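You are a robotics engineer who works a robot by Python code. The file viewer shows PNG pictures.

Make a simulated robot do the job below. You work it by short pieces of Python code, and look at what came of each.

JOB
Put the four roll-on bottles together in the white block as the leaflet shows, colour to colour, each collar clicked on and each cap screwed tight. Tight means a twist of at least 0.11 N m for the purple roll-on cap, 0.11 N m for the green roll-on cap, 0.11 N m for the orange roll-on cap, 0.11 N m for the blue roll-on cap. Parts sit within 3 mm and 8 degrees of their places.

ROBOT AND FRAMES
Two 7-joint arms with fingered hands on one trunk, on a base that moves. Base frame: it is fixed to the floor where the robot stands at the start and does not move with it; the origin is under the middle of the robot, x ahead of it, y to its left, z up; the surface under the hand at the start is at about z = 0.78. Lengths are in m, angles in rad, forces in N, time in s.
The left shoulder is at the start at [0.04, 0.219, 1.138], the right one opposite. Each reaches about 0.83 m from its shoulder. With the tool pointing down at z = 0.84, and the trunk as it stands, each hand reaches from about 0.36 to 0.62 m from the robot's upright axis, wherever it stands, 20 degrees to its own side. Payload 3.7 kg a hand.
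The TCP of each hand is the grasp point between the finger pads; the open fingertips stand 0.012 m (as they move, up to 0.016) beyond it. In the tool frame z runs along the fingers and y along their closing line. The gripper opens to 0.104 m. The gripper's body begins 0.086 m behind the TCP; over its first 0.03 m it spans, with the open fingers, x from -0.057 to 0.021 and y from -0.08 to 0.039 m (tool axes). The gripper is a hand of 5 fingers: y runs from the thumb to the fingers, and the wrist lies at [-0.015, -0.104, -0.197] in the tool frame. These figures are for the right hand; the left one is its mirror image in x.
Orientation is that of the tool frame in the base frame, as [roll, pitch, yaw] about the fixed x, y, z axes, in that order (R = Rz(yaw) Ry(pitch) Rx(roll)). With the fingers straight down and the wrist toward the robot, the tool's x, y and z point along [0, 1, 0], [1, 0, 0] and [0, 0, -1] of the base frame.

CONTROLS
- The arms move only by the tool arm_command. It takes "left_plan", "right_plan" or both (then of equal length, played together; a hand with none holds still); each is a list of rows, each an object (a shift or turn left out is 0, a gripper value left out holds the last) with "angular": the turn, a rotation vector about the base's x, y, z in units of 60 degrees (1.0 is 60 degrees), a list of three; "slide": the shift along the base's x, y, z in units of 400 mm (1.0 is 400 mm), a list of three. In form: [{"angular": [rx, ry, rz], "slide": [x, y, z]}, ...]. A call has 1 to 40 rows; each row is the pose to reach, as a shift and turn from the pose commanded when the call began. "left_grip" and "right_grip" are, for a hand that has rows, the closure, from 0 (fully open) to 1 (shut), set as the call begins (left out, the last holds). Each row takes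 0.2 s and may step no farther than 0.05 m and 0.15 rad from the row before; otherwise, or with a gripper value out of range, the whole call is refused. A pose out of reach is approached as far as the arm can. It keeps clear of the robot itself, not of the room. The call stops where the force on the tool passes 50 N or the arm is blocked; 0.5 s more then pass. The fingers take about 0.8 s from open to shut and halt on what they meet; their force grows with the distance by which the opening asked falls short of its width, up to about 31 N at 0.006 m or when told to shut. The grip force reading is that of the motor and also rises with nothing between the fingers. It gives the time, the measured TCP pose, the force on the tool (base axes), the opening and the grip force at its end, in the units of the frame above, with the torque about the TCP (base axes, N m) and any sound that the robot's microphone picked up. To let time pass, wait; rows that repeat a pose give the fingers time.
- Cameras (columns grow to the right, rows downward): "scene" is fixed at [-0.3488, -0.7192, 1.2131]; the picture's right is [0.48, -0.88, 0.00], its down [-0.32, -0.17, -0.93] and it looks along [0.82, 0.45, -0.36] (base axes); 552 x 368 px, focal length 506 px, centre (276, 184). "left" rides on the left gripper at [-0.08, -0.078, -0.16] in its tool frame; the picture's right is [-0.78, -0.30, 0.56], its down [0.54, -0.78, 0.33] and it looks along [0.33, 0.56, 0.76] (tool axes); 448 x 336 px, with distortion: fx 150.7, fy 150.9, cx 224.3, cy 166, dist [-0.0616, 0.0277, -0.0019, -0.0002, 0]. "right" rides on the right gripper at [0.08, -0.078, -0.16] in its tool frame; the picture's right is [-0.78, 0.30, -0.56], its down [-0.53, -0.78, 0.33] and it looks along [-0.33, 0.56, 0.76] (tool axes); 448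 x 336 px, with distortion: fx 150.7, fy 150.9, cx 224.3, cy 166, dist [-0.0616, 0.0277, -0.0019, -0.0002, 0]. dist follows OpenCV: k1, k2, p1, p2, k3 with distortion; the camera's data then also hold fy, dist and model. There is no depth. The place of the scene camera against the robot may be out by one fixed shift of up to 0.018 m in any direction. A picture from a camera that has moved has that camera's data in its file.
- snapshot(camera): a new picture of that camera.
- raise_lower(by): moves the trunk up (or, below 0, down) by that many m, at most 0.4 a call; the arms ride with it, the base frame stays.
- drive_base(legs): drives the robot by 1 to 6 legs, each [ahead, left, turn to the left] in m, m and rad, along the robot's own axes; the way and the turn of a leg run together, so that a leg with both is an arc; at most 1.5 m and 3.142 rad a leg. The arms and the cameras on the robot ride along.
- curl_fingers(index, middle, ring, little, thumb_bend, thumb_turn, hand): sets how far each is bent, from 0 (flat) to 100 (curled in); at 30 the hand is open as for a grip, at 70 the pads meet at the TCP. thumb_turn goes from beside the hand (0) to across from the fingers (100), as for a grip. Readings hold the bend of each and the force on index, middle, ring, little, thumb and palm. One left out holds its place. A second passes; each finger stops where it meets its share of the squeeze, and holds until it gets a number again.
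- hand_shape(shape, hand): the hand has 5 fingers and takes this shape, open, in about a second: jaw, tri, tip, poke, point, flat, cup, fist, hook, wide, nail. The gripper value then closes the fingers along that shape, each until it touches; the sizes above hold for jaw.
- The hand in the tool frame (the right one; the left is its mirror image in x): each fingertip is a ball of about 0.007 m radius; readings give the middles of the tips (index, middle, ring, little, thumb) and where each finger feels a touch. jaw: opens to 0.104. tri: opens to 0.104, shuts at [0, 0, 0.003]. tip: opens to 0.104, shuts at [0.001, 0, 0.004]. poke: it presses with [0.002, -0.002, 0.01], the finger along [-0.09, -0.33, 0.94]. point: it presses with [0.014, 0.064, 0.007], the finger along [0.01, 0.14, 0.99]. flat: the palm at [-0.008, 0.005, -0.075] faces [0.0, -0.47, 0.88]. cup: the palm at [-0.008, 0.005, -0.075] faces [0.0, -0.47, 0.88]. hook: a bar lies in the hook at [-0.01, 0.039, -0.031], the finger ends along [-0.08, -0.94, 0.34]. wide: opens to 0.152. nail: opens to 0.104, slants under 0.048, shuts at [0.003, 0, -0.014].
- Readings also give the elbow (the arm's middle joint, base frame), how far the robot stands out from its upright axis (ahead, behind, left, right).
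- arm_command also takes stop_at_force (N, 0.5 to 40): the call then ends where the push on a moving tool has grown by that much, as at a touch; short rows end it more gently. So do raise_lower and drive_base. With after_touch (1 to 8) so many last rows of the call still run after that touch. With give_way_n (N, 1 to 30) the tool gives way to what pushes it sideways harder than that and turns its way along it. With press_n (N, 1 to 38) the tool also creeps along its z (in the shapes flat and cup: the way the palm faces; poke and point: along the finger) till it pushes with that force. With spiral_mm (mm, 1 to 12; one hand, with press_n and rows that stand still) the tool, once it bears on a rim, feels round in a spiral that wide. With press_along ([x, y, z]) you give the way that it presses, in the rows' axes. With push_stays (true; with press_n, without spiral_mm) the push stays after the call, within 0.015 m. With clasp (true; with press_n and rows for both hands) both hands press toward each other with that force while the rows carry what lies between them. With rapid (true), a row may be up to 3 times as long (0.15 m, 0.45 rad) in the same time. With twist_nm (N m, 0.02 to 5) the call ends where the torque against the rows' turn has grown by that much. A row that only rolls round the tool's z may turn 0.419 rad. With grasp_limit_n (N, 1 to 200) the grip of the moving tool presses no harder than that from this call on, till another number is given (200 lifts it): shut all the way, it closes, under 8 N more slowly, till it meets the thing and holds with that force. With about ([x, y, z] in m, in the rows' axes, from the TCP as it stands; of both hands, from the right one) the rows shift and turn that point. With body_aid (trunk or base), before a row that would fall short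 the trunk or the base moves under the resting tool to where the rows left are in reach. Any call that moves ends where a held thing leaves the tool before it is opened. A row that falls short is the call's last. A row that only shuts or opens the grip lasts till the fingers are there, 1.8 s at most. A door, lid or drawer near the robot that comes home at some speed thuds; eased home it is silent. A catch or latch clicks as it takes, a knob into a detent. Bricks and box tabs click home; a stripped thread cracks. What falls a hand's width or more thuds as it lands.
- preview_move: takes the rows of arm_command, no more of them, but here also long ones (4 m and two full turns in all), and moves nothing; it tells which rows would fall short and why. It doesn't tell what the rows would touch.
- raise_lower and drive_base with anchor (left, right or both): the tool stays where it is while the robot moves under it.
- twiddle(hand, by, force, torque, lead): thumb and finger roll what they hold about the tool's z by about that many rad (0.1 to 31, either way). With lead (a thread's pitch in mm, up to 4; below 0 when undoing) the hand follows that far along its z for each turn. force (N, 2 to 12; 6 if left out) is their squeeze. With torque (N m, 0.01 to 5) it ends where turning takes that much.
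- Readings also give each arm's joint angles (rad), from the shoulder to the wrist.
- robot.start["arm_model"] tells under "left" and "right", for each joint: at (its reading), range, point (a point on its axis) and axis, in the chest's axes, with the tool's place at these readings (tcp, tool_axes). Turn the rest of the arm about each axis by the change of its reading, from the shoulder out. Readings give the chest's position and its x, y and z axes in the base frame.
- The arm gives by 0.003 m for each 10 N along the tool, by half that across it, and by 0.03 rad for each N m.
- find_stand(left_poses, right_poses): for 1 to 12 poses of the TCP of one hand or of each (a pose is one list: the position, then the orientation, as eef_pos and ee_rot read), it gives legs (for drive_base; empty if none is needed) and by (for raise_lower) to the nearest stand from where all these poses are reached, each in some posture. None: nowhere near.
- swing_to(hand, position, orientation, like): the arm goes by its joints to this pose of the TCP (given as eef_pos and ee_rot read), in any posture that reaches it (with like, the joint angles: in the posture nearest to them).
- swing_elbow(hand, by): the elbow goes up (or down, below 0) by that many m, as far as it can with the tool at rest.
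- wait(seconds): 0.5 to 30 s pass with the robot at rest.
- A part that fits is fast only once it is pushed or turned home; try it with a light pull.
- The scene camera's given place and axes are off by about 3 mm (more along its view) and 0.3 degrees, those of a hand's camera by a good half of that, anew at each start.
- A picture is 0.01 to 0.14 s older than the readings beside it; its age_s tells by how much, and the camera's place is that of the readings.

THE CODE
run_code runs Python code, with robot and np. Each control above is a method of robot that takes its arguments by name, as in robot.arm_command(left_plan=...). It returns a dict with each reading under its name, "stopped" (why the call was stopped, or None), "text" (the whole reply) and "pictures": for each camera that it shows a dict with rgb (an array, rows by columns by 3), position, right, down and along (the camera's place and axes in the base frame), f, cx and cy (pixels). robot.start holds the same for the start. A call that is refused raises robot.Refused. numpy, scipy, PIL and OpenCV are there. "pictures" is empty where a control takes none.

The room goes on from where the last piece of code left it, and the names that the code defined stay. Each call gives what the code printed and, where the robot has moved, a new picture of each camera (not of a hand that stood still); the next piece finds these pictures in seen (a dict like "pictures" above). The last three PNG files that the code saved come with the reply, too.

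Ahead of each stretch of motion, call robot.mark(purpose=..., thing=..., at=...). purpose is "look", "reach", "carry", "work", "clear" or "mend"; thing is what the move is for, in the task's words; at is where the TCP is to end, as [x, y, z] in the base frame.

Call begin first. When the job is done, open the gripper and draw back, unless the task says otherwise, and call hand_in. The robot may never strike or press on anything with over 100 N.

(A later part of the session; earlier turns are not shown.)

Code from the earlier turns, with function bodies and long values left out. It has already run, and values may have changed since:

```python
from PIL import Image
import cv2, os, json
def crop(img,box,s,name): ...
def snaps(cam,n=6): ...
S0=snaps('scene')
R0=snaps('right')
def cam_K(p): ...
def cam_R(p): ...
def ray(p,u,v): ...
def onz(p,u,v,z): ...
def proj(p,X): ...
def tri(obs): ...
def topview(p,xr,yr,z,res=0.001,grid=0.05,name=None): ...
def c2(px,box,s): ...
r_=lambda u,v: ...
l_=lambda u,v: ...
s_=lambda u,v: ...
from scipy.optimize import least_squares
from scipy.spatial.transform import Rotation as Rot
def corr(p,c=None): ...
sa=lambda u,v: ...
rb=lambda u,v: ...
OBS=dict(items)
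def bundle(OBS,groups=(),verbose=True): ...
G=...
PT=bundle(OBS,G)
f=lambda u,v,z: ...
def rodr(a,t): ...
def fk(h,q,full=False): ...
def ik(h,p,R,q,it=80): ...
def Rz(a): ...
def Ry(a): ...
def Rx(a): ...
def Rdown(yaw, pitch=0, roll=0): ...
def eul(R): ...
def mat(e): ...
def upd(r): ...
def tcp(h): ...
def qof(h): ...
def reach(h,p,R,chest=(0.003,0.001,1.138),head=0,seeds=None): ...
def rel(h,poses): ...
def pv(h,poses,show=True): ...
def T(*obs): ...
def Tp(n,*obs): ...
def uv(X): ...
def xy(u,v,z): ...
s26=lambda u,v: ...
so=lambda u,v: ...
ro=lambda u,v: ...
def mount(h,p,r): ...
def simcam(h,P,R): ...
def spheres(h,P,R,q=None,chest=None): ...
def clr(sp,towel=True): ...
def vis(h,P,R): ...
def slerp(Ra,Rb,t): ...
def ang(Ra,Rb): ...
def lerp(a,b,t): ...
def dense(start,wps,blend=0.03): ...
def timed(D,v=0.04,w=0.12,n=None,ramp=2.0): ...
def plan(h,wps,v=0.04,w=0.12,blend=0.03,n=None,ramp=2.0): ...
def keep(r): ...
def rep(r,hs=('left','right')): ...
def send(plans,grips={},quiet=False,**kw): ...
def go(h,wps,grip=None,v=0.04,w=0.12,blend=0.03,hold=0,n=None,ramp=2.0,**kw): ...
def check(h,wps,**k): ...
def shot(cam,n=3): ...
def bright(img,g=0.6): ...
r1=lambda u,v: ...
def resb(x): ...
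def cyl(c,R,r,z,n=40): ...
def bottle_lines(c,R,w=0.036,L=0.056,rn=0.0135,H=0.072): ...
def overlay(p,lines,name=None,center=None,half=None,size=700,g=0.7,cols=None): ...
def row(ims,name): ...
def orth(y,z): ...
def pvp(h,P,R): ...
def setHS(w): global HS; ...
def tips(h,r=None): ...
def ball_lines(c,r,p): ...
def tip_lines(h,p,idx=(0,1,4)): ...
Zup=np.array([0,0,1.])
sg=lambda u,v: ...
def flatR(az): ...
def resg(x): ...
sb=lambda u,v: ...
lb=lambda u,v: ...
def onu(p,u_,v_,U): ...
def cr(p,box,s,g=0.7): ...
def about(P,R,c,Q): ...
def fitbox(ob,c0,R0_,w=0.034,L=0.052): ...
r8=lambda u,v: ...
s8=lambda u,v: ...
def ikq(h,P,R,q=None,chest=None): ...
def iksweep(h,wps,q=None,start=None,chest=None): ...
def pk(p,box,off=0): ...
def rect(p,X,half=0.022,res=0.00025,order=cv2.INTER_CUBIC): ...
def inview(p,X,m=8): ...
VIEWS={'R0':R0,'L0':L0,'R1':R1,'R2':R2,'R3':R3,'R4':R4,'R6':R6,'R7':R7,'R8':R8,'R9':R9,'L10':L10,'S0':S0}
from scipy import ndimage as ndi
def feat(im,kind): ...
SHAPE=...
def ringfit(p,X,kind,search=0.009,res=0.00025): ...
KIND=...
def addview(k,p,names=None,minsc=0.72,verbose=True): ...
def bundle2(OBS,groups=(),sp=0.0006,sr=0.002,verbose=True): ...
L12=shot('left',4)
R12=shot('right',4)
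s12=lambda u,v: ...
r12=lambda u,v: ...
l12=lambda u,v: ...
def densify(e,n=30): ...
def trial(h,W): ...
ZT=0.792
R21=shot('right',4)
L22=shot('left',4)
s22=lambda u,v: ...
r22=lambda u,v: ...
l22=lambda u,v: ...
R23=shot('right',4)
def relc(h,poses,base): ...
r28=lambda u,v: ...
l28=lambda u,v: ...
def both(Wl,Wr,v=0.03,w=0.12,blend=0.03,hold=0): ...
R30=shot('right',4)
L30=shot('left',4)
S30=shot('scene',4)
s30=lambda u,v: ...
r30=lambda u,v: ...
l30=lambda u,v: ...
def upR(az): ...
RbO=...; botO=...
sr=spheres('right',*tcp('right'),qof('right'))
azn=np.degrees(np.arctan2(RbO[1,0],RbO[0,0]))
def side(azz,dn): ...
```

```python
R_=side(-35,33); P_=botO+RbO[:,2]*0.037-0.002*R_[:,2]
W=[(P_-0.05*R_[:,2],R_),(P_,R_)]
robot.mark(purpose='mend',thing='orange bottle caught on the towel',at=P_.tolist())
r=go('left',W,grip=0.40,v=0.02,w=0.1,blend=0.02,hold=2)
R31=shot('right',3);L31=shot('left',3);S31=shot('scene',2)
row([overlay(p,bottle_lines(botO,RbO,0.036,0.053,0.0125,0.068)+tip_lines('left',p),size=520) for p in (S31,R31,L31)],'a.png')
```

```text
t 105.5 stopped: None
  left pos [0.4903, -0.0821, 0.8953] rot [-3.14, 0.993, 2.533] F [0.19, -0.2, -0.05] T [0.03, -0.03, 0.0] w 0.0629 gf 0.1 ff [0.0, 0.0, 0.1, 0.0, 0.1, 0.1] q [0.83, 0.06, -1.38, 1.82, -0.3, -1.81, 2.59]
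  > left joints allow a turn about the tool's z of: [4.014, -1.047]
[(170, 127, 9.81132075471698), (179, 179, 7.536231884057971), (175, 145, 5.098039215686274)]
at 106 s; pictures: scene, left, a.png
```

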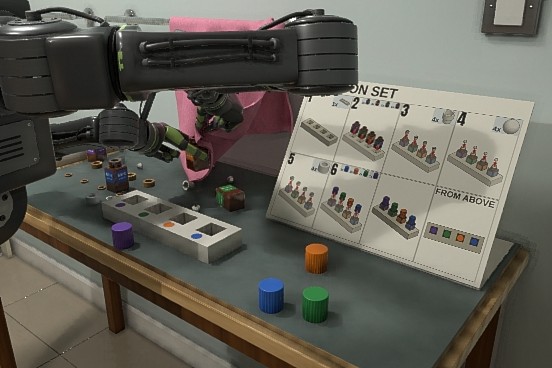

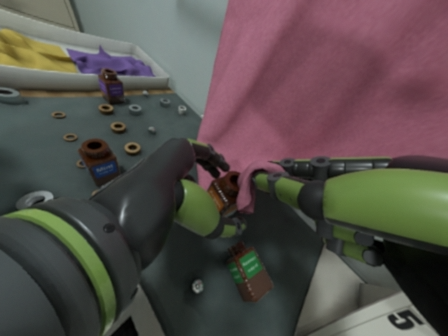

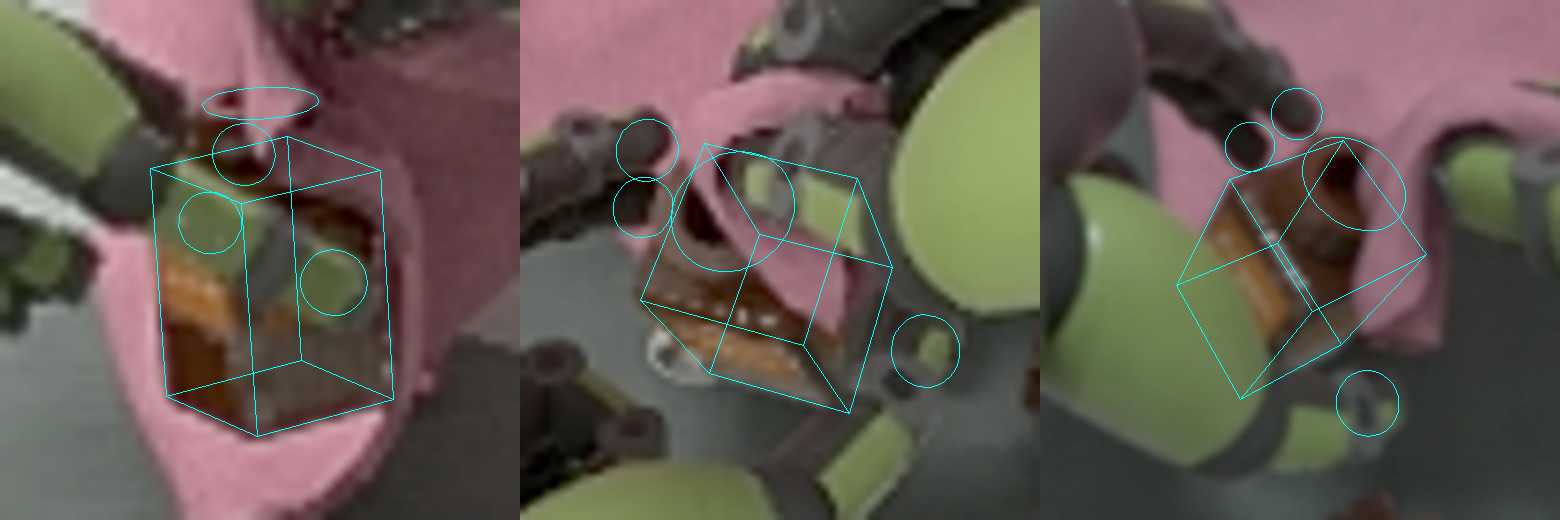

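```python
P,R=tcp('left'); P1=P+Rz(-25)@np.array([-0.005,0,-0.003])
r=send({'left':[(P1,R)]*7},{'left':1.0},grasp_limit_n=200); rep(r,['right'])
R32=shot('right',3);L32=shot('left',3);S32=shot('scene',2)
row([overlay(p,bottle_lines(botO,RbO,0.036,0.053,0.0125,0.068)+tip_lines('left',p),size=520) for p in (S32,R32,L32)],'a.png')
```

```text
t 107.4 stopped: None
  left pos [0.4865, -0.0785, 0.8915] rot [-3.14, 0.993, 2.533] F [0.03, 0.1, -0.04] T [0.02, -0.05, 0.01] w 0.0319 gf 31.1 ff [10.2, 9.4, 0.0, 0.0, 19.5, 0.0] q [0.82, 0.07, -1.39, 1.84, -0.31, -1.81, 2.59]
  > left_touch: [[-0.0088, 0.0186, 0.0057], [0.0076, 0.0157, 0.0045], -, -, [0.0007, -0.0223, 0.0015]]
  > left joints allow a turn about the tool's z of: [3.84, -1.047]
t 107.4 stopped: None
  right pos [0.4907, -0.1103, 0.959] rot [-3.138, -0.785, 1.224] F [-0.25, -0.03, -0.98] T [-0.06, 0.0, 0.0] w 0.0 gf 30.7 ff [0.0, 0.0, 0.0, 0.1, 0.1, 0.0] q [1.64, 1.01, -1.84, 2.24, -2.6, 0.85, -0.85]
  > left_touch: [[-0.0088, 0.0186, 0.0057], [0.0076, 0.0157, 0.0045], -, -, [0.0007, -0.0223, 0.0015]]
  > left joints allow a turn about the tool's z of: [3.84, -1.047]
[(170, 127, 9.81132075471698), (184, 189, 9.81132075471698), (192, 156, 6.753246753246753)]
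at 107 s; pictures: scene, left, a.png
```

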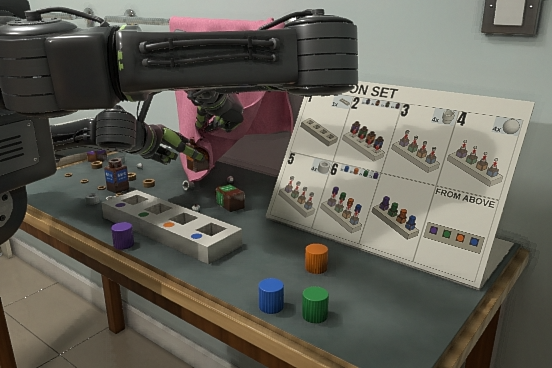

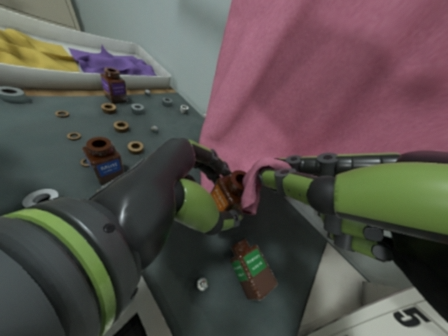

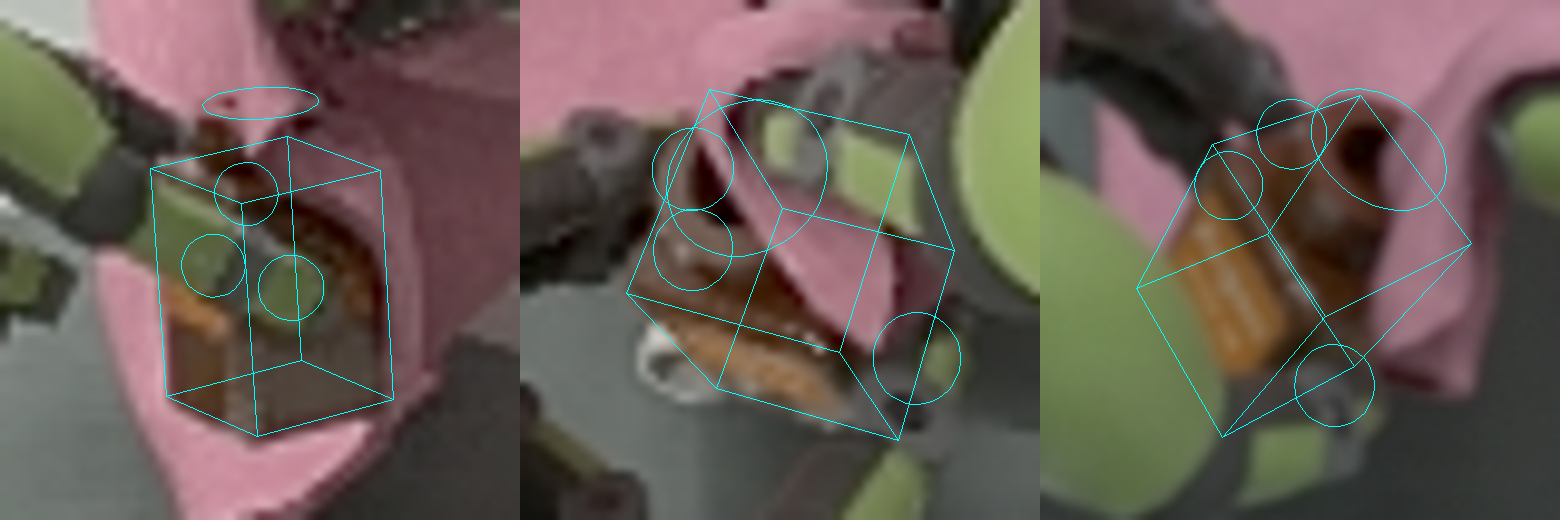

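```python
P,R=tcp('right')
r=go('right',[(P+np.array([0.003,-0.003,0.04]),R)],v=0.005,stop_at_force=20,hold=2); rep(r,['left'])
R33=shot('right',3);L33=shot('left',3);S33=shot('scene',2)
row([cr(S33,(170,105,240,185),7),cr(R33,(175,170,245,250),7),cr(L33,(195,150,275,230),7)],'a.png')
```

```text
t 110.5 stopped: None
  right pos [0.4954, -0.1129, 1.0002] rot [3.14, -0.789, 1.227] F [0.02, -0.14, -0.33] T [-0.02, -0.01, -0.01] w 0.0 gf 30.8 ff [0.1, 0.1, 0.0, 0.1, 0.0, 0.0] q [1.76, 1.03, -1.83, 2.24, -2.44, 0.86, -0.92]
  > left_touch: [[-0.0086, 0.0184, 0.0053], [0.0076, 0.0163, 0.0049], -, -, [0.0025, -0.0219, 0.0016]]
  > right joints allow a turn about the tool's z of: [6.283, -2.793]
t 110.5 stopped: None
  left pos [0.487, -0.0785, 0.8915] rot [-3.141, 0.991, 2.531] F [0.18, 0.02, -1.01] T [-0.01, -0.02, -0.01] w 0.0253 gf 30.9 ff [14.4, 17.1, 0.1, 0.0, 31.7, 0.0] q [0.82, 0.07, -1.39, 1.84, -0.31, -1.81, 2.59]
  > left_touch: [[-0.0086, 0.0184, 0.0053], [0.0076, 0.0163, 0.0049], -, -, [0.0025, -0.0219, 0.0016]]
  > right joints allow a turn about the tool's z of: [6.283, -2.793]
[None, None, None]
at 111 s; pictures: scene, right, left, a.png
```

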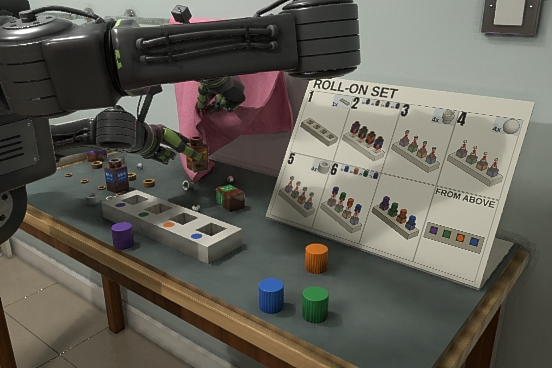

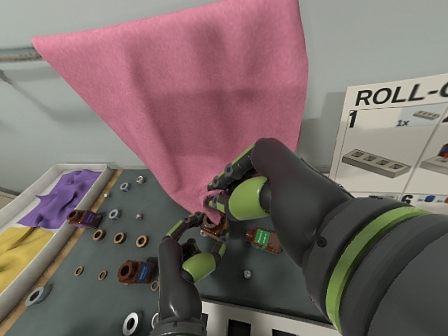

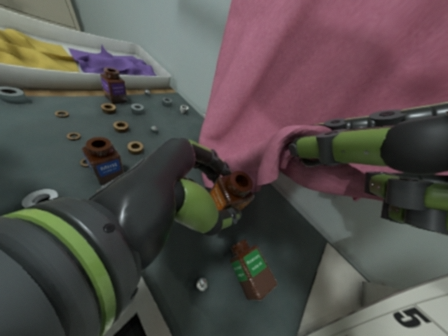

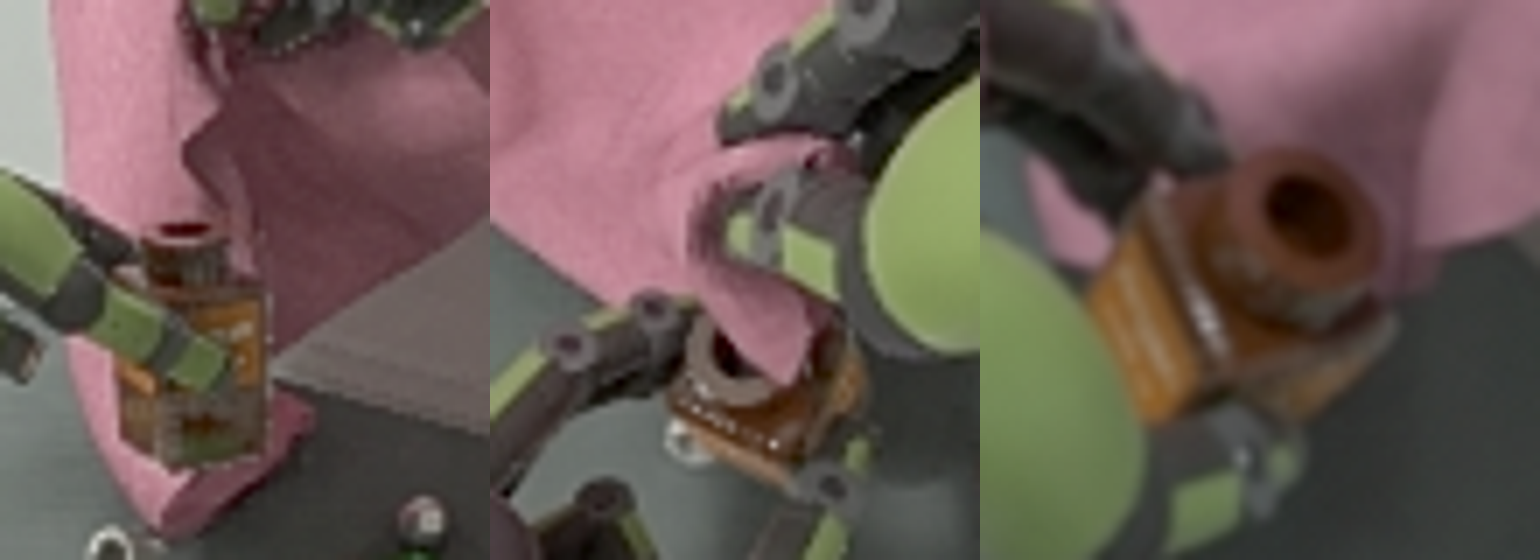

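```python
VIEWS.update({'R21':R21,'R23':R23,'R30':R30,'R33':R33,'L12':L12,'L22':L22,'L31':L31,'R12':R12})
for k in ('R21','R23','R30','R33','L12','L22','L31'): addview(k,VIEWS[k],[n for n in KIND if n!='hou3' or k in('R21','L12')])
bundle2(OBS,G)
SOCK=[np.mean([PT['s%d_%s'%(i,c)] for c in('FL','BL','BR','FR')],0) for i in range(4)]; print(np.round(SOCK,4))
YAWB=np.degrees(np.arctan2(*(SOCK[0]-SOCK[3])[[1,0]]))-90; print(YAWB)
nb=Tp('blue neck',r_(281,708),s_(518,320))
botB=np.array([nb[0],nb[1],ZT])
row([overlay(p,[],center=botB+[0,0,0.035],half=hf,size=520) for p,hf in ((R30,24),(R21,42),(S0,24))],'a.png')
tl=[]
for p in (R0,R23,R30,R33,L12,L31):
    im,_,_=rect(p,nb,0.025,0.0002); tl.append(Image.fromarray(bright(im,0.7)))
row(tl,'b.png')
```

```text
R21 hou1 [-6.8  3. ] 0.09 x | R21 hou3 [0.8 1.3] 0.65 x | R21 hou4 [-0.2  1.3] 0.88  | R21 ring1 [0.  2.7] 0.89  | R21 ring2 [0.5 2.5] 0.91  | R21 ring3 [0.2 2.3] 0.94  | R21 ring4 [0.5 1.8] 0.93  | R21 sring3 [-1.2  2.3] 0.2 x | R21 col1 [1.5 3.3] 0.72 x | R21 col2 [1.  3.3] 0.92  | R21 dot0 [0. 1.] 0.55 x | 
R23 hou1 [-0.5 -0.3] 0.12 x | R23 ring1 [0.5 4.2] 0.91  | R23 ring2 [0.5 4. ] 0.92  | R23 ring3 [0.2 3.8] 0.95  | R23 ring4 [0.5 3.3] 0.95  | R23 sring2 [0.2 4.5] 0.82  | R23 sring3 [-1.  1.] 0.32 x | R23 col1 [7.2 4. ] 0.33 x | R23 col2 [-0.5 -8.5] 0.25 x | 
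R30 hou1 [2.8 0.8] 0.61 x | R30 hou4 [1.7 0.3] 0.75  | R30 ring1 [2. 0.] 0.18 x | R30 ring2 [-3.2 -3.8] 0.16 x | R30 ring3 [2.  0.8] 0.92  | R30 ring4 [2.5 0.3] 0.36 x | R30 sring2 [1.7 1.5] 0.86  | R30 sring3 [8.  8.8] 0.17 x | R30 col1 [4.5 1.8] 0.39 x | R30 col2 [3.  1.3] 0.24 x | R30 col3 [2.  0.8] 0.69 x | 
R33 hou1 [3. 3.] 0.51 x | R33 hou4 [0.5 2.3] 0.49 x | R33 ring1 [1.2 3.2] 0.89  | R33 ring2 [1.2 3. ] 0.93  | R33 ring3 [0.7 2.8] 0.95  | R33 ring4 [3.2 1. ] 0.38 x | R33 sring2 [0.7 4. ] 0.82  | R33 sring3 [1.7 8.8] 0.25 x | R33 col1 [2.  3.5] 0.88  | R33 col2 [1.8 3.3] 0.91  | R33 col3 [0.5 2.8] 0.86  | 
L12 hou3 [-0.8 -0.3] 0.56 x | L12 hou4 [ 0.7 -0.3] 0.64 x | L12 sring3 [0.7 0.3] 0.55 x | L12 col3 [0.5 0.3] 0.96  | 
L22 hou4 [ 1.2 -0.3] 0.8  | L22 col1 [1.5 1.5] 0.88  | 
L31 hou1 [-1.2 -1. ] 0.42 x | L31 ring1 [-0.2 -0.2] 0.82  | L31 ring2 [0. 0.] 0.87  | L31 ring3 [-0.2 -0.3] 0.92  | L31 sring2 [0.  0.8] 0.88  | L31 sring3 [-0.2  0.5] 0.63 x | L31 col1 [-1.  -0.3] 0.67 x | L31 col2 [-0.2  0. ] 0.88  | 
cost 34.88561824304179 {'scene': [0.0155, -0.0091, -0.003, -0.0007, -0.0002, -0.0031], 'right': [0.0019, 0.0003, -0.002, 0.0008, -0.0007, -0.002], 'left': [0.0008, 0.0002, -0.0008, 0.0026, -0.0007, -0.0026]}
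R0 41 [ 0.4  0.2 -0.4 -0.9  0.9  0.9] rms 0.12
L0 12 [ 0.1  0.1  0.1  0.6  0.  -0.1] rms 0.18
S0 39 [ 0. -0. -0. -0.  0. -0.] rms 0.17
L10 5 [-0.1 -0.2 -0.1 -0.6  0.6 -0.6] rms 0.05
R33 7 [ 0.2  0.1  0.1  0.1 -0.7  1.4] rms 0.07
L22 2 [-0.   0.2 -0.2  1.6 -0.3 -0.2] rms 0.07
R9 3 [-0.4  0.2 -0.   1.   0.9 -0.2] rms 0.08
R21 6 [-0.1 -0.1  0.2  0.1 -0.5 -0.1] rms 0.08
L31 5 [ 0.1 -0.1  0.1 -0.5 -0.5 -0.2] rms 0.06
R23 5 [ 0.6 -0.1  0.1 -0.3 -1.6  0.5] rms 0.09
R30 3 [-0.3  0.3 -0.4  2.3  0.9 -0.2] rms 0.09
R1 4 [-0.5 -0.1  0.3 -0.4  0.4 -1.2] rms 0.11
R2 2 [ 0.5 -0.1  0.1  0.  -1.1 -0.9] rms 0.06
R6 2 [ 0.1 -0.1 -0.1 -0.4 -0.1 -0.2] rms 0.04
R7 2 [ 0.5  0.1  0.1  0.3 -1.2 -0.3] rms 0.07
R8 2 [-0.   0.7  0.2  1.4 -0.1  0.3] rms 0.06
R3 1 [-0.1 -0.5 -0.3 -1.2  0.5 -0.2] rms 0.09
R4 1 [-0.6 -0.6 -0.2 -0.8  1.1 -0.4] rms 0.12
L12 1 [ 0.   0.  -0.   0.1 -0.2  0.2] rms 0.02
[[ 0.3433 -0.034   0.8263]
 [ 0.3312 -0.105   0.8263]
 [ 0.3187 -0.1761  0.8263]
 [ 0.3067 -0.247   0.8264]]
-9.762717664664876
blue neck [0.4265 0.0987 0.8648] uv [0.4034 0.17   0.8648] [0.0001 0.0001]
[(101, 244, 10.833333333333334), (-11, 144, 6.190476190476191), (92, 151, 10.833333333333334)]
[None, None, None, None, None, None]
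at 111 s; pictures: a.png, b.png
```

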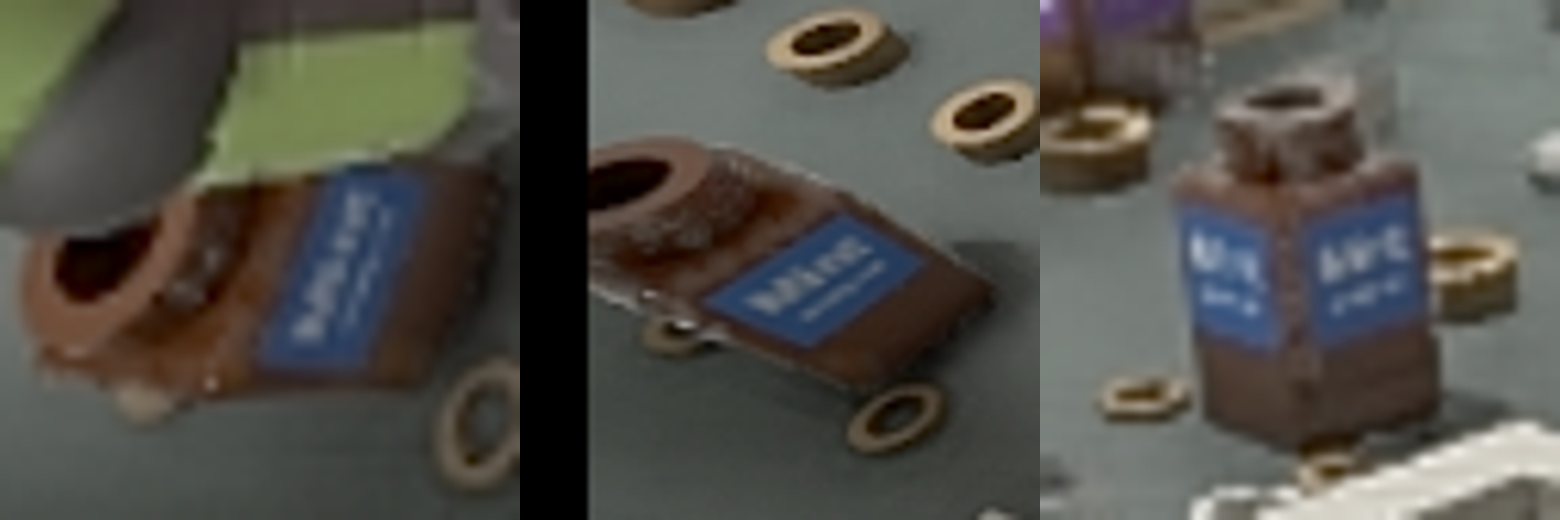

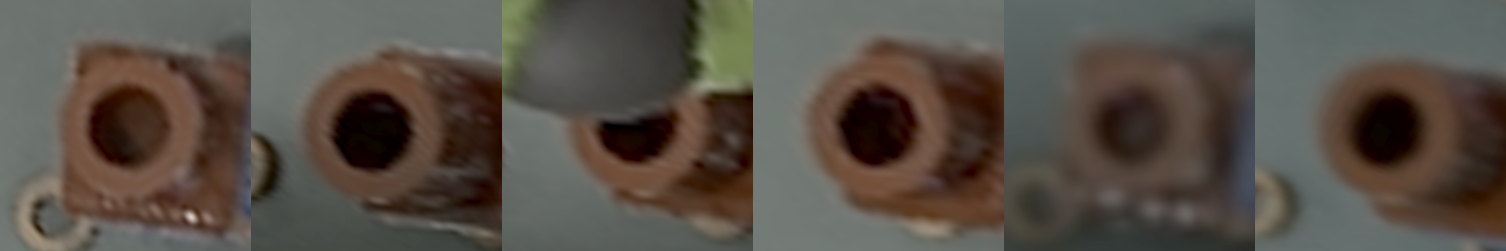

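```python
a_=pk(R21,(-11,144,6.1905),520); b_=pk(S0,(92,151,10.833),1040); c_=pk(R30,(101,244,10.833))
# label corner: (face, side, top?) ; face 0 = +x of bottle frame, counted counter-clockwise from above; side +1 = counter-clockwise end
def labpt(face,side,top,D): return Rz(90*face)@np.array([D['hw'],side*D['lw'],D['z1'] if top else D['z0']])
obB=[((1,-1,1),a_(705,298)),((1,1,1),a_(850,212)),((1,1,0),a_(925,262)),((1,-1,0),a_(805,350)),
((1,-1,1),b_(1308,215)),((1,1,1),b_(1415,195)),((1,1,0),b_(1422,318)),((1,-1,0),b_(1315,345)),
((1,-1,1),c_(255,368)),((1,-1,0),c_(362,372)),((1,1,0),c_(425,178)),((1,1,1),c_(330,180)),
((0,-1,1),b_(1178,203)),((0,1,1),b_(1272,222)),((0,1,0),b_(1280,348)),((0,-1,0),b_(1190,328))]
SHAPE['neck']=(0.0079,0.014)
def neckfit(p,X,search=0.005,res=0.0002):
    im,A,B=rect(p,X,0.011+search,res); f=im[...,0].astype(np.float32)
    n=int(0.011/res); g=np.arange(-n,n+1)*res; r=np.hypot(*np.meshgrid(g,g)); mk=(r<=0.011).astype(np.float32)
    t=ndi.gaussian_filter((r>0.0079).astype(np.float32),3); t=(t-(t*mk).sum()/mk.sum())*mk
    c=cv2.matchTemplate(f,t.astype(np.float32),cv2.TM_CCORR); i,j=np.unravel_index(c.argmax(),c.shape)
    w=f[i:i+2*n+1,j:j+2*n+1]; w=(w-(w*mk).sum()/mk.sum())*mk
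    return X+[A[i+n,j+n],B[i+n,j+n],0],float((w*t).sum()/np.sqrt((w*w).sum()*(t*t).sum()))
nob=[]
for p in (R0,R23,R33,L31):
    X,sc=neckfit(p,nb); nob.append((p,)+tuple(proj(corr(p),X)[0])); print(((X-nb)*1000).round(1),round(sc,2))
nb=Tp('blue neck',*nob)
def rs(x):
    D=dict(hw=x[1],lw=x[2],z0=x[3],z1=x[4]); R=upR(x[0]*1000)
    return np.concatenate([proj(corr(p),np.array([nb[0]+x[5],nb[1]+x[6],ZT])+R@labpt(*k,D))[0]-[u,v] for k,(p,u,v) in obB]+[x[5:]/0.001])
s=least_squares(rs,[0.172,0.018,0.014,0.03,0.052,0,0],x_scale=0.001); print(s.x.round(4),s.fun.round(1))
BD=dict(hw=s.x[1],lw=s.x[2],z0=s.x[3],z1=s.x[4],H=nb[2]-ZT); azB=s.x[0]*1000; botB=np.array([nb[0],nb[1],ZT]); print(BD,azB)
def bl(c,R):
    L=bottle_lines(c,R,2*BD['hw'],0.056,0.014,BD['H'])+[cyl(c,R,0.0079,BD['H'])]
    return L
def labs(c,R,p):
    o=corr(p)['position']; out=[]
    for f in range(4):
        n=R@Rz(90*f)@[1,0,0]
        if (o-c-R[:,2]*0.04-n*0.018)@n>0: out.append(np.array([c+R@labpt(f,s_,t_,BD) for s_,t_ in((-1,0),(1,0),(1,1),(-1,1),(-1,0))]))
    return out+[cyl(c,R,0.0079,BD['H']),cyl(c,R,0.014,BD['H'])]+bottle_lines(c,R,2*BD['hw'],0.056)[:1]
L33=shot('left',8)
row([overlay(p,labs(botO,RbO,p),size=750,half=hf) for p,hf in ((S33,24),(L33,32))],'a.png')
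```

```text
[-0.4 -0.4  0. ] 0.95
[-1.2  0.8  0. ] 0.98
[-0.2  0.2  0. ] 0.98
[-0.8 -1.4  0. ] 0.97
blue neck [0.4258 0.0983 0.865 ] uv [0.4028 0.1695 0.865 ] [0.0003 0.0009 0.0005 0.0009]
[ 1.733e-01  1.930e-02  1.390e-02  2.670e-02  5.270e-02  1.000e-04
 -2.000e-04] [-0.1  0.6 -0.8  0.   0.5 -0.1  1.2 -0.7 -0.4  1.2 -0.1 -0.4  0.5 -1.
  0.3  0.1 -0.4  0.4 -0.6  0.3 -0.3  0.8 -0.1 -0.9  0.   0.1 -0.7  0.7
 -0.   0.1  0.4 -0.6  0.1 -0.2]
{'hw': np.float64(0.0193359051112558), 'lw': np.float64(0.013875266577257737), 'z0': np.float64(0.026699450850418447), 'z1': np.float64(0.052659228311245), 'H': np.float64(0.0729756140882516)} 173.26571659354633
[(174, 129, 15.625), (197, 162, 11.71875)]
at 111 s; pictures: a.png
```

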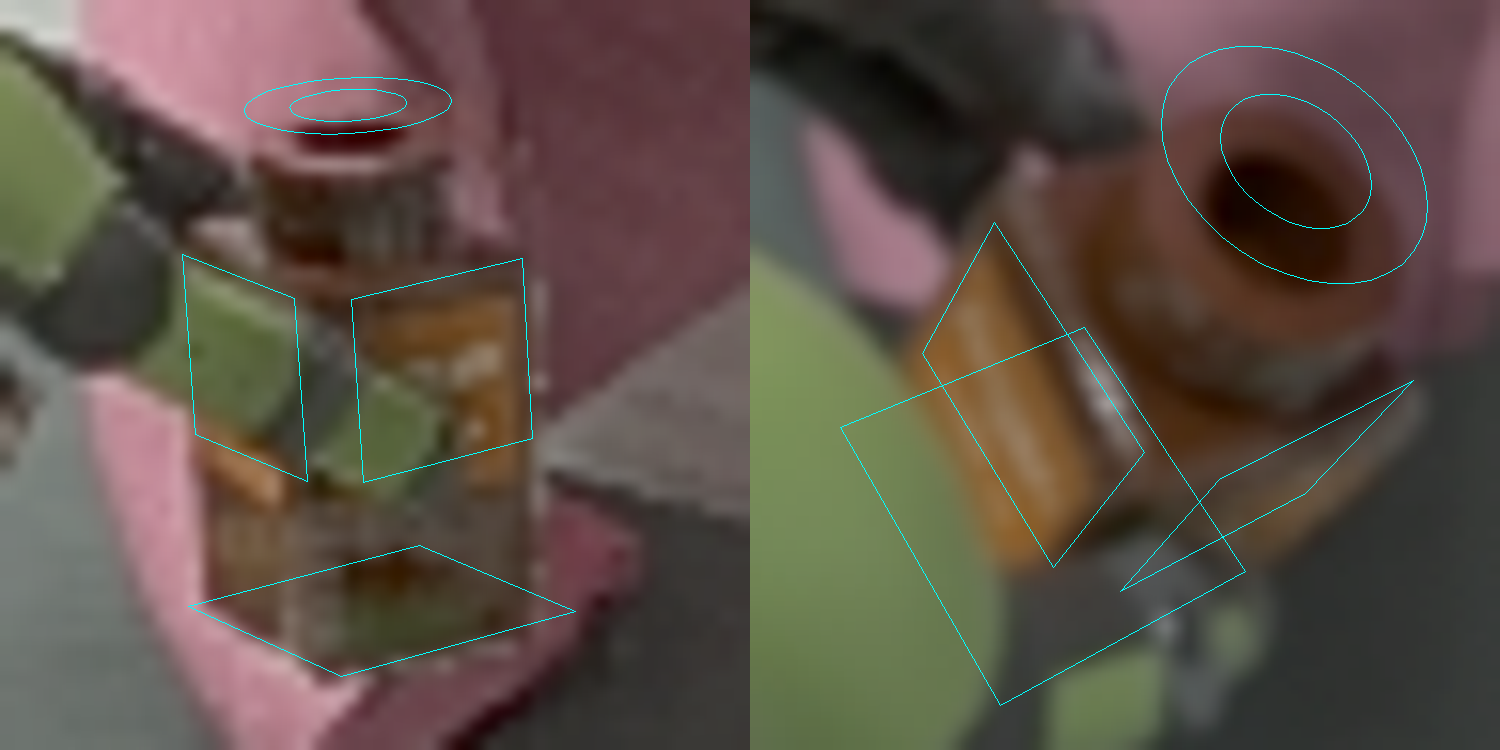

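```python
BD['hw']=0.019
def fitlab(ob,c0,R0_,prior=0.3):
    def pt(k):
        if k=='neck': return np.array([0,0,BD['H']])
        if len(k)==3 and isinstance(k[0],(int,np.integer)): return labpt(*k,BD)
        return np.array(k[1])
    def rs(x):
        R=Rot.from_rotvec(x[3:6]).as_matrix()@R0_; c=x[:3]
        return np.concatenate([(proj(corr(p),c+R@pt(k))[0]-[u,v])*(2 if k=='neck' else 1) for k,(p,u,v) in ob]+[x[3:6]*prior])
    s=least_squares(rs,list(c0)+[0,0,0],loss='soft_l1',f_scale=0.7,x_scale=[0.001]*3+[0.03]*3); R=Rot.from_rotvec(s.x[3:6]).as_matrix()@R0_
    print('res',s.fun[:-3].round(1)); print('bottom',s.x[:3].round(4),'axis',R[:,2].round(3),'az',np.degrees(np.arctan2(R[1,0],R[0,0])).round(1))
    return s.x[:3],R
a_=pk(S33,(174,129,15.625)); b_=pk(L33,(197,162,11.719),750)
botO,RbO=fitlab([('neck',a_(350,135)),('neck',b_(1280,218)),((0,-1,1),b_(975,245)),((0,1,1),b_(1100,480)),((0,1,0),b_(1015,575)),((0,-1,0),b_(905,360)),
((1,1,1),a_(513,290)),((1,1,0),a_(515,478)),((1,-1,1),a_(350,315)),((0,-1,0),a_(205,465)),((0,1,0),a_(278,500))],botO,RbO)
P,R=tcp('left'); inhL=(R.T@(botO-P),R.T@RbO); print(inhL[0].round(4),inhL[1].round(2))
def target(inh,bot,Rb): Rt=Rb@inh[1].T; return np.array(bot)-Rt@inh[0],Rt
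for k in (90,180):
    Pt,Rt=target(inhL,SOCK[2]+[0,0,0.012],upR(YAWB+k))
    W=[(P+xy(-0.04,0,0.012),R),(Pt+[0,0,0.01],Rt),(Pt,Rt),(Pt-[0,0,0.035],Rt)]
    trial('left',W); q,e=iksweep('left',W); print([uv(c).round(3).tolist() for c,r_ in spheres('left',*W[-1],q)])
```

```text
res [-0.5  0.3  0.1 -0.8  0.6 -0.2  0.3  0.7 -0.2  0.8  0.3 -0.2 -0.2  0.6
  0.1 -0.1 -1.3  1.5 -0.9 -0.9  0.5  0.9]
bottom [ 0.4911 -0.0808  0.8523] axis [-0.039 -0.05   0.998] az 155.5
[0.0302 0.0005 0.0253] [[ 0.55 -0.05 -0.83]
 [-0.18 -0.98 -0.06]
 [-0.81  0.19 -0.55]]
15 every row is in reach | q [ 1.    0.38 -1.67  1.97  0.25 -0.59  2.08] 0.0003 0.024 ('table', 7)
[[0.375, -0.128, 0.846], [0.376, -0.118, 0.831], [0.353, -0.053, 0.842], [0.317, -0.111, 0.843], [0.398, -0.093, 0.866], [0.399, -0.084, 0.852], [0.315, -0.075, 0.867], [0.382, -0.061, 0.832], [0.387, -0.05, 0.888], [0.389, -0.031, 0.858], [0.318, -0.038, 0.892], [0.348, -0.014, 0.892], [0.312, 0.027, 0.917], [0.282, 0.072, 0.945], [0.296, -0.015, 1.002], [0.298, 0.007, 0.969], [0.235, 0.361, 0.976], [0.245, 0.303, 0.97], [0.254, 0.246, 0.964], [0.263, 0.188, 0.958], [0.272, 0.13, 0.951], [0.281, 0.073, 0.945]]
9 left hand would fall short: row 5, 6, 7, 8, 9 (row 5: the arm would meet the robot's body; short by 0.036 m and 0.052 rad; no clear posture reaches the last pose from here; it does with the base -0.07 | q [ 0.18 -0.37 -1.43  1.54 -1.03 -1.98  2.6 ] 0.0465 0.004 ('table', 16)
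[[0.353, -0.088, 0.846], [0.343, -0.087, 0.831], [0.277, -0.11, 0.842], [0.336, -0.146, 0.843], [0.318, -0.065, 0.866], [0.309, -0.064, 0.852], [0.3, -0.148, 0.867], [0.286, -0.082, 0.832], [0.275, -0.076, 0.888], [0.255, -0.074, 0.858], [0.263, -0.145, 0.892], [0.238, -0.115, 0.892], [0.198, -0.152, 0.917], [0.152, -0.181, 0.945], [0.24, -0.167, 1.002], [0.218, -0.165, 0.969], [0.077, 0.099, 0.857], [0.092, 0.044, 0.873], [0.107, -0.01, 0.89], [0.121, -0.064, 0.907], [0.136, -0.119, 0.923], [0.151, -0.173, 0.94]]
at 111 s; pictures: scene
```

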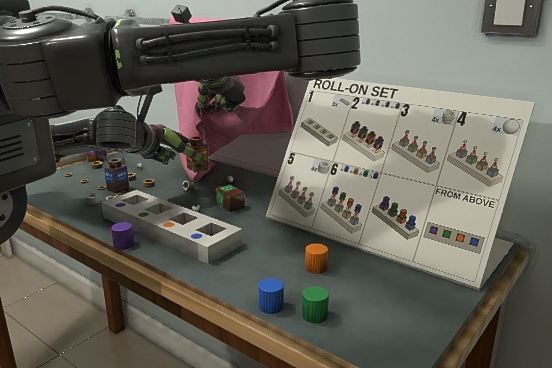

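```python
Pt,Rt=target(inhL,SOCK[2]+[0,0,0.012],upR(YAWB+90))
P,R=tcp('left')
W=[(P+xy(-0.05,-0.005,0.010),slerp(R,Rt,0.1)),(Pt+[0,0,0.012],Rt),(Pt,Rt)]
trial('left',W)
robot.mark(purpose='carry',thing='orange bottle',at=(Pt-[0,0,0.024]).tolist())
r=go('left',W,v=0.03,blend=0.02,hold=2)
L34=shot('left',8);S34=shot('scene',4);R34=shot('right',4)
def socklines(i,w=0.0395): return [np.array([SOCK[i]+Rz(YAWB)@[a*w/2,b_*w/2,0] for a,b_ in((1,1),(1,-1),(-1,-1),(-1,1),(1,1))])]
P,R=tcp('left'); botO,RbO=P+R@inhL[0],R@inhL[1]
row([overlay(p,labs(botO,RbO,p)+socklines(2),size=750,half=hf) for p,hf in ((S34,32),(L34,42))],'a.png')
cr(R34,(150,236,350,336),6).save('b.png')
```

```text
14 every row is in reach | q [ 1.08  0.38 -1.65  2.04  0.33 -0.65  2.08] 0.0002 0.059 ('table', 7)
t 113.9 stopped: None
  left pos [0.3218, -0.1747, 0.8753] rot [-3.025, 0.984, 1.323] F [0.09, 0.15, -1.11] T [-0.01, 0.0, -0.04] w 0.0255 gf 31.1 ff [15.7, 14.7, 0.1, 0.1, 30.3, 0.0] q [1.07, 0.37, -1.65, 2.04, 0.32, -0.67, 2.09]
  > left_touch: [[-0.0101, 0.0181, 0.0048], [0.008, 0.016, 0.0052], -, -, [-0.001, -0.0214, 0.0019]]
  > left joints allow a turn about the tool's z of: [2.967, -2.094]
[(151, 167, 11.71875), (185, 157, 8.928571428571429)]
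at 114 s; pictures: scene, left, a.png, b.png
```

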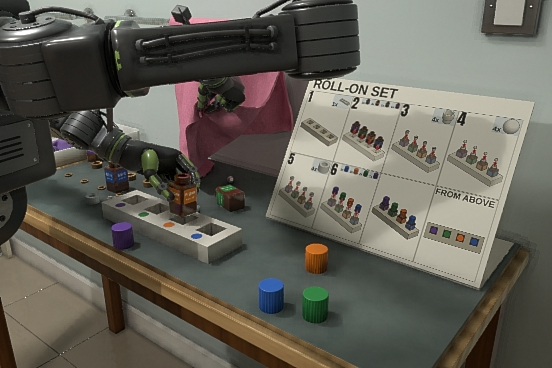

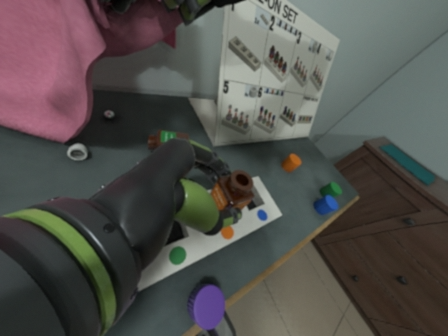

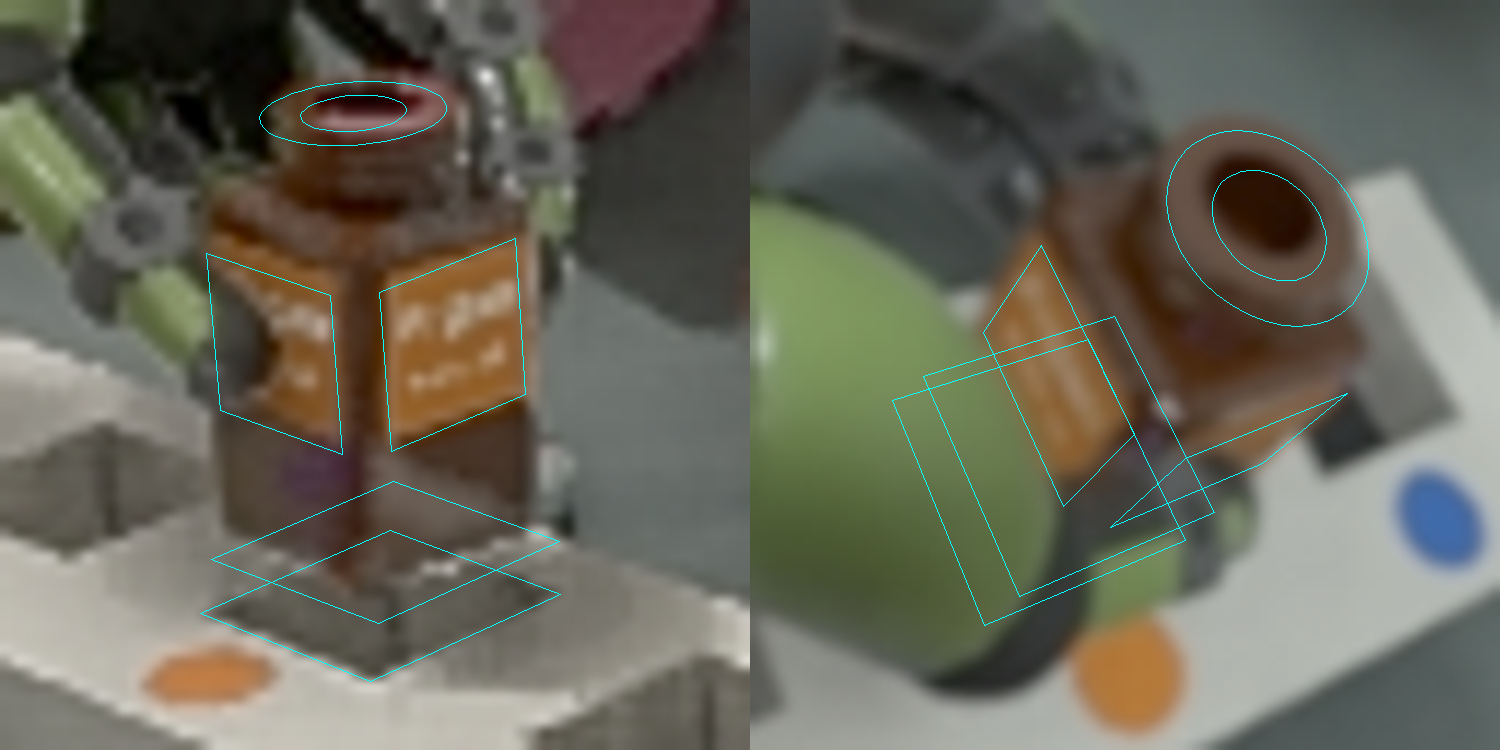

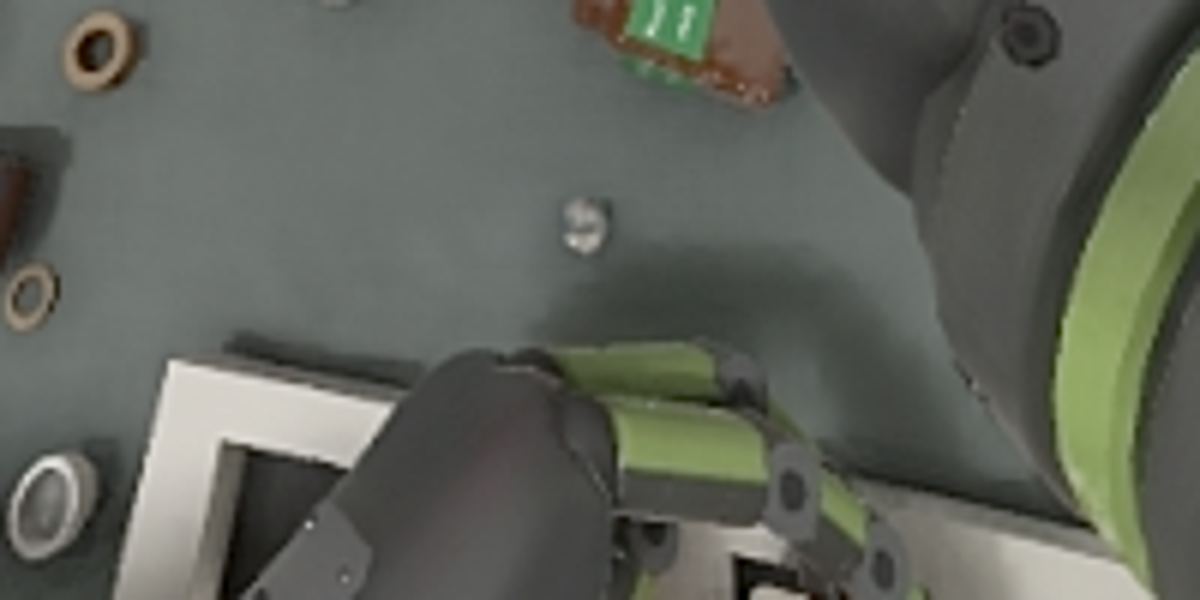

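```python
VIEWS['L34']=L34; addview('L34',L34,['dot1','dot3','capO'])
a_=pk(S34,(151,167,11.719)); b_=pk(L34,(185,157,8.929),750)
botO,RbO=fitlab([('neck',a_(362,105)),('neck',b_(1258,207)),
((1,-1,1),a_(212,232)),((1,1,1),a_(338,275)),((1,1,0),a_(345,432)),((1,-1,0),a_(222,390)),
((2,-1,1),a_(388,268)),((2,1,1),a_(528,228)),((2,1,0),a_(532,392)),((2,-1,0),a_(392,440)),
((0,-1,1),b_(1035,225)),((0,1,1),b_(1140,415)),((0,1,0),b_(1065,490)),((0,-1,0),b_(975,315)),((1,1,1),b_(1345,385)),((1,1,0),b_(1270,462))],botO,RbO)
print('off',((botO-SOCK[2])*1000).round(1))
row([overlay(p,labs(botO,RbO,p)+socklines(2),size=750,half=hf) for p,hf in ((S34,32),(L34,42))],'a.png')
```

```text
L34 dot1 [-0.2 -0.3] 0.89  | L34 dot3 [0.2 0.5] 0.95  | L34 capO [1. 1.] 0.76  | 
res [ 0.1 -0.8  0.5 -0.7  0.2  0.6 -0.4  0.2 -0.1  0.7  0.3  0.7 -0.5  0.7
 -0.5  0.2 -0.1 -0.3 -0.  -0.2  0.1  0.5 -1.7  0.  -0.4  0.4  1.1  0.7
  0.1 -0.6 -0.5 -0.7]
bottom [ 0.3182 -0.1792  0.8374] axis [0.038 0.016 0.999] az 79.0
off [-0.4 -3.1 11.1]
[(151, 167, 11.71875), (185, 156, 8.928571428571429)]
at 114 s; pictures: a.png
```

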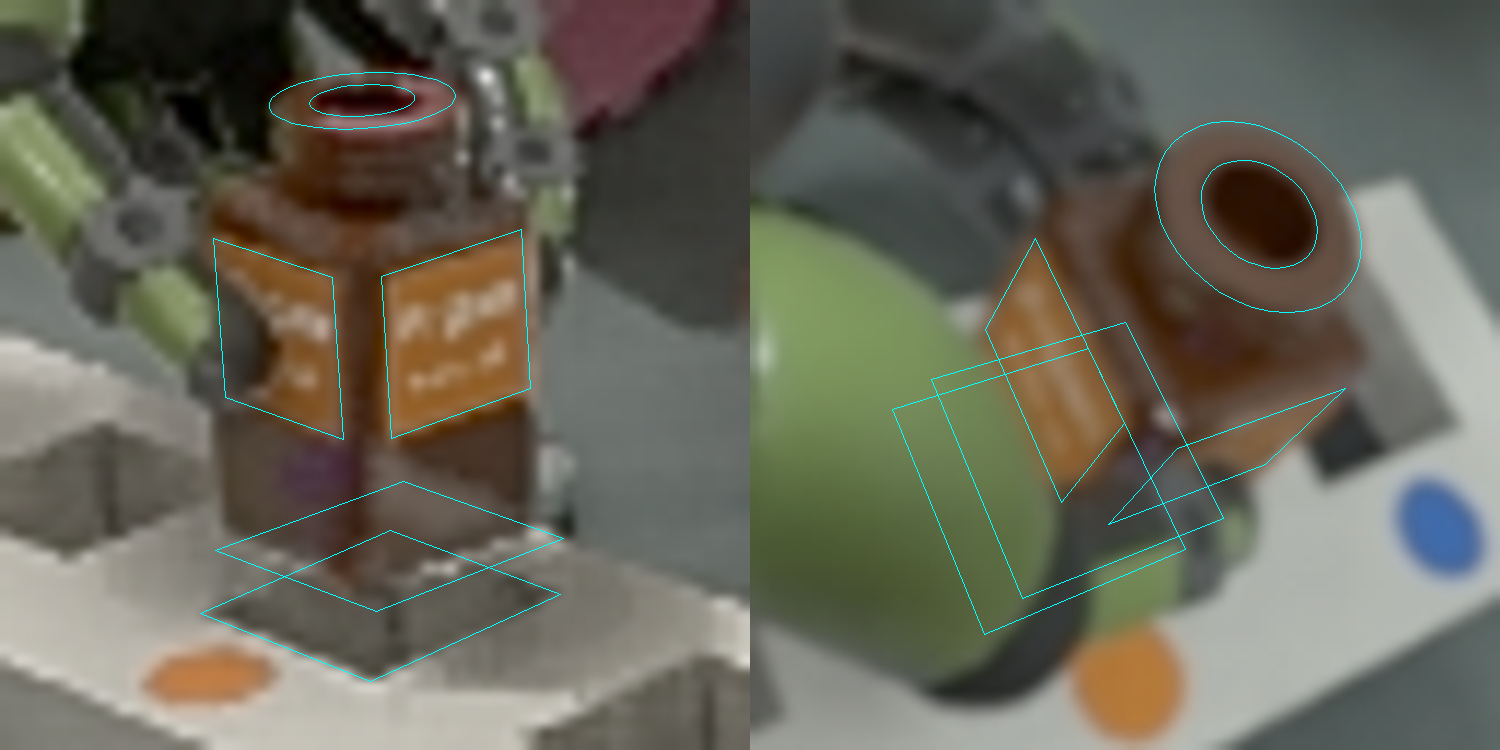

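```python
P,R=tcp('left'); inhL=(R.T@(botO-P),R.T@RbO)
Pt,Rt=target(inhL,SOCK[2]+[0,0.0,0.005],upR(YAWB+90))
r=go('left',[(Pt,Rt),(Pt-[0,0,0.020],Rt)],v=0.008,w=0.03,blend=0.002,stop_at_force=3)
P,R=tcp('left'); botO,RbO=P+R@inhL[0],R@inhL[1]; print('off',((botO-SOCK[2])*1000).round(1))
L35=shot('left',3);S35=shot('scene',2)
row([overlay(p,labs(botO,RbO,p)+socklines(2),size=750,half=hf) for p,hf in ((S35,32),(L35,42))],'a.png')
```

```text
t 115.7 stopped: stopped in row 5 (left hand): the force on the tool changed by as much as was asked; the commanded pose now lies on the row's line, as far along as the tool got
  left pos [0.3231, -0.1711, 0.8623] rot [-3.084, 0.961, 1.296] F [0.3, -0.4, 0.7] T [0.02, -0.02, -0.03] w 0.0255 gf 30.7 ff [15.3, 14.9, 0.1, 0.0, 30.3, 0.0] q [1.02, 0.37, -1.64, 2.04, 0.25, -0.71, 2.08]
  > left_touch: [[-0.01, 0.0184, 0.005], [0.0083, 0.0158, 0.0036], -, -, [-0.0001, -0.0224, 0.0021]]
  > left joints allow a turn about the tool's z of: [2.967, -2.094]
  > stopped in row 5 (left hand): the force on the tool changed by as much as was asked; the commanded pose now lies on the row's line, as far along as the tool got
off [ 2.4  1.  -2.1]
[(151, 170, 11.71875), (186, 155, 8.928571428571429)]
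at 116 s; pictures: scene, left, a.png
```

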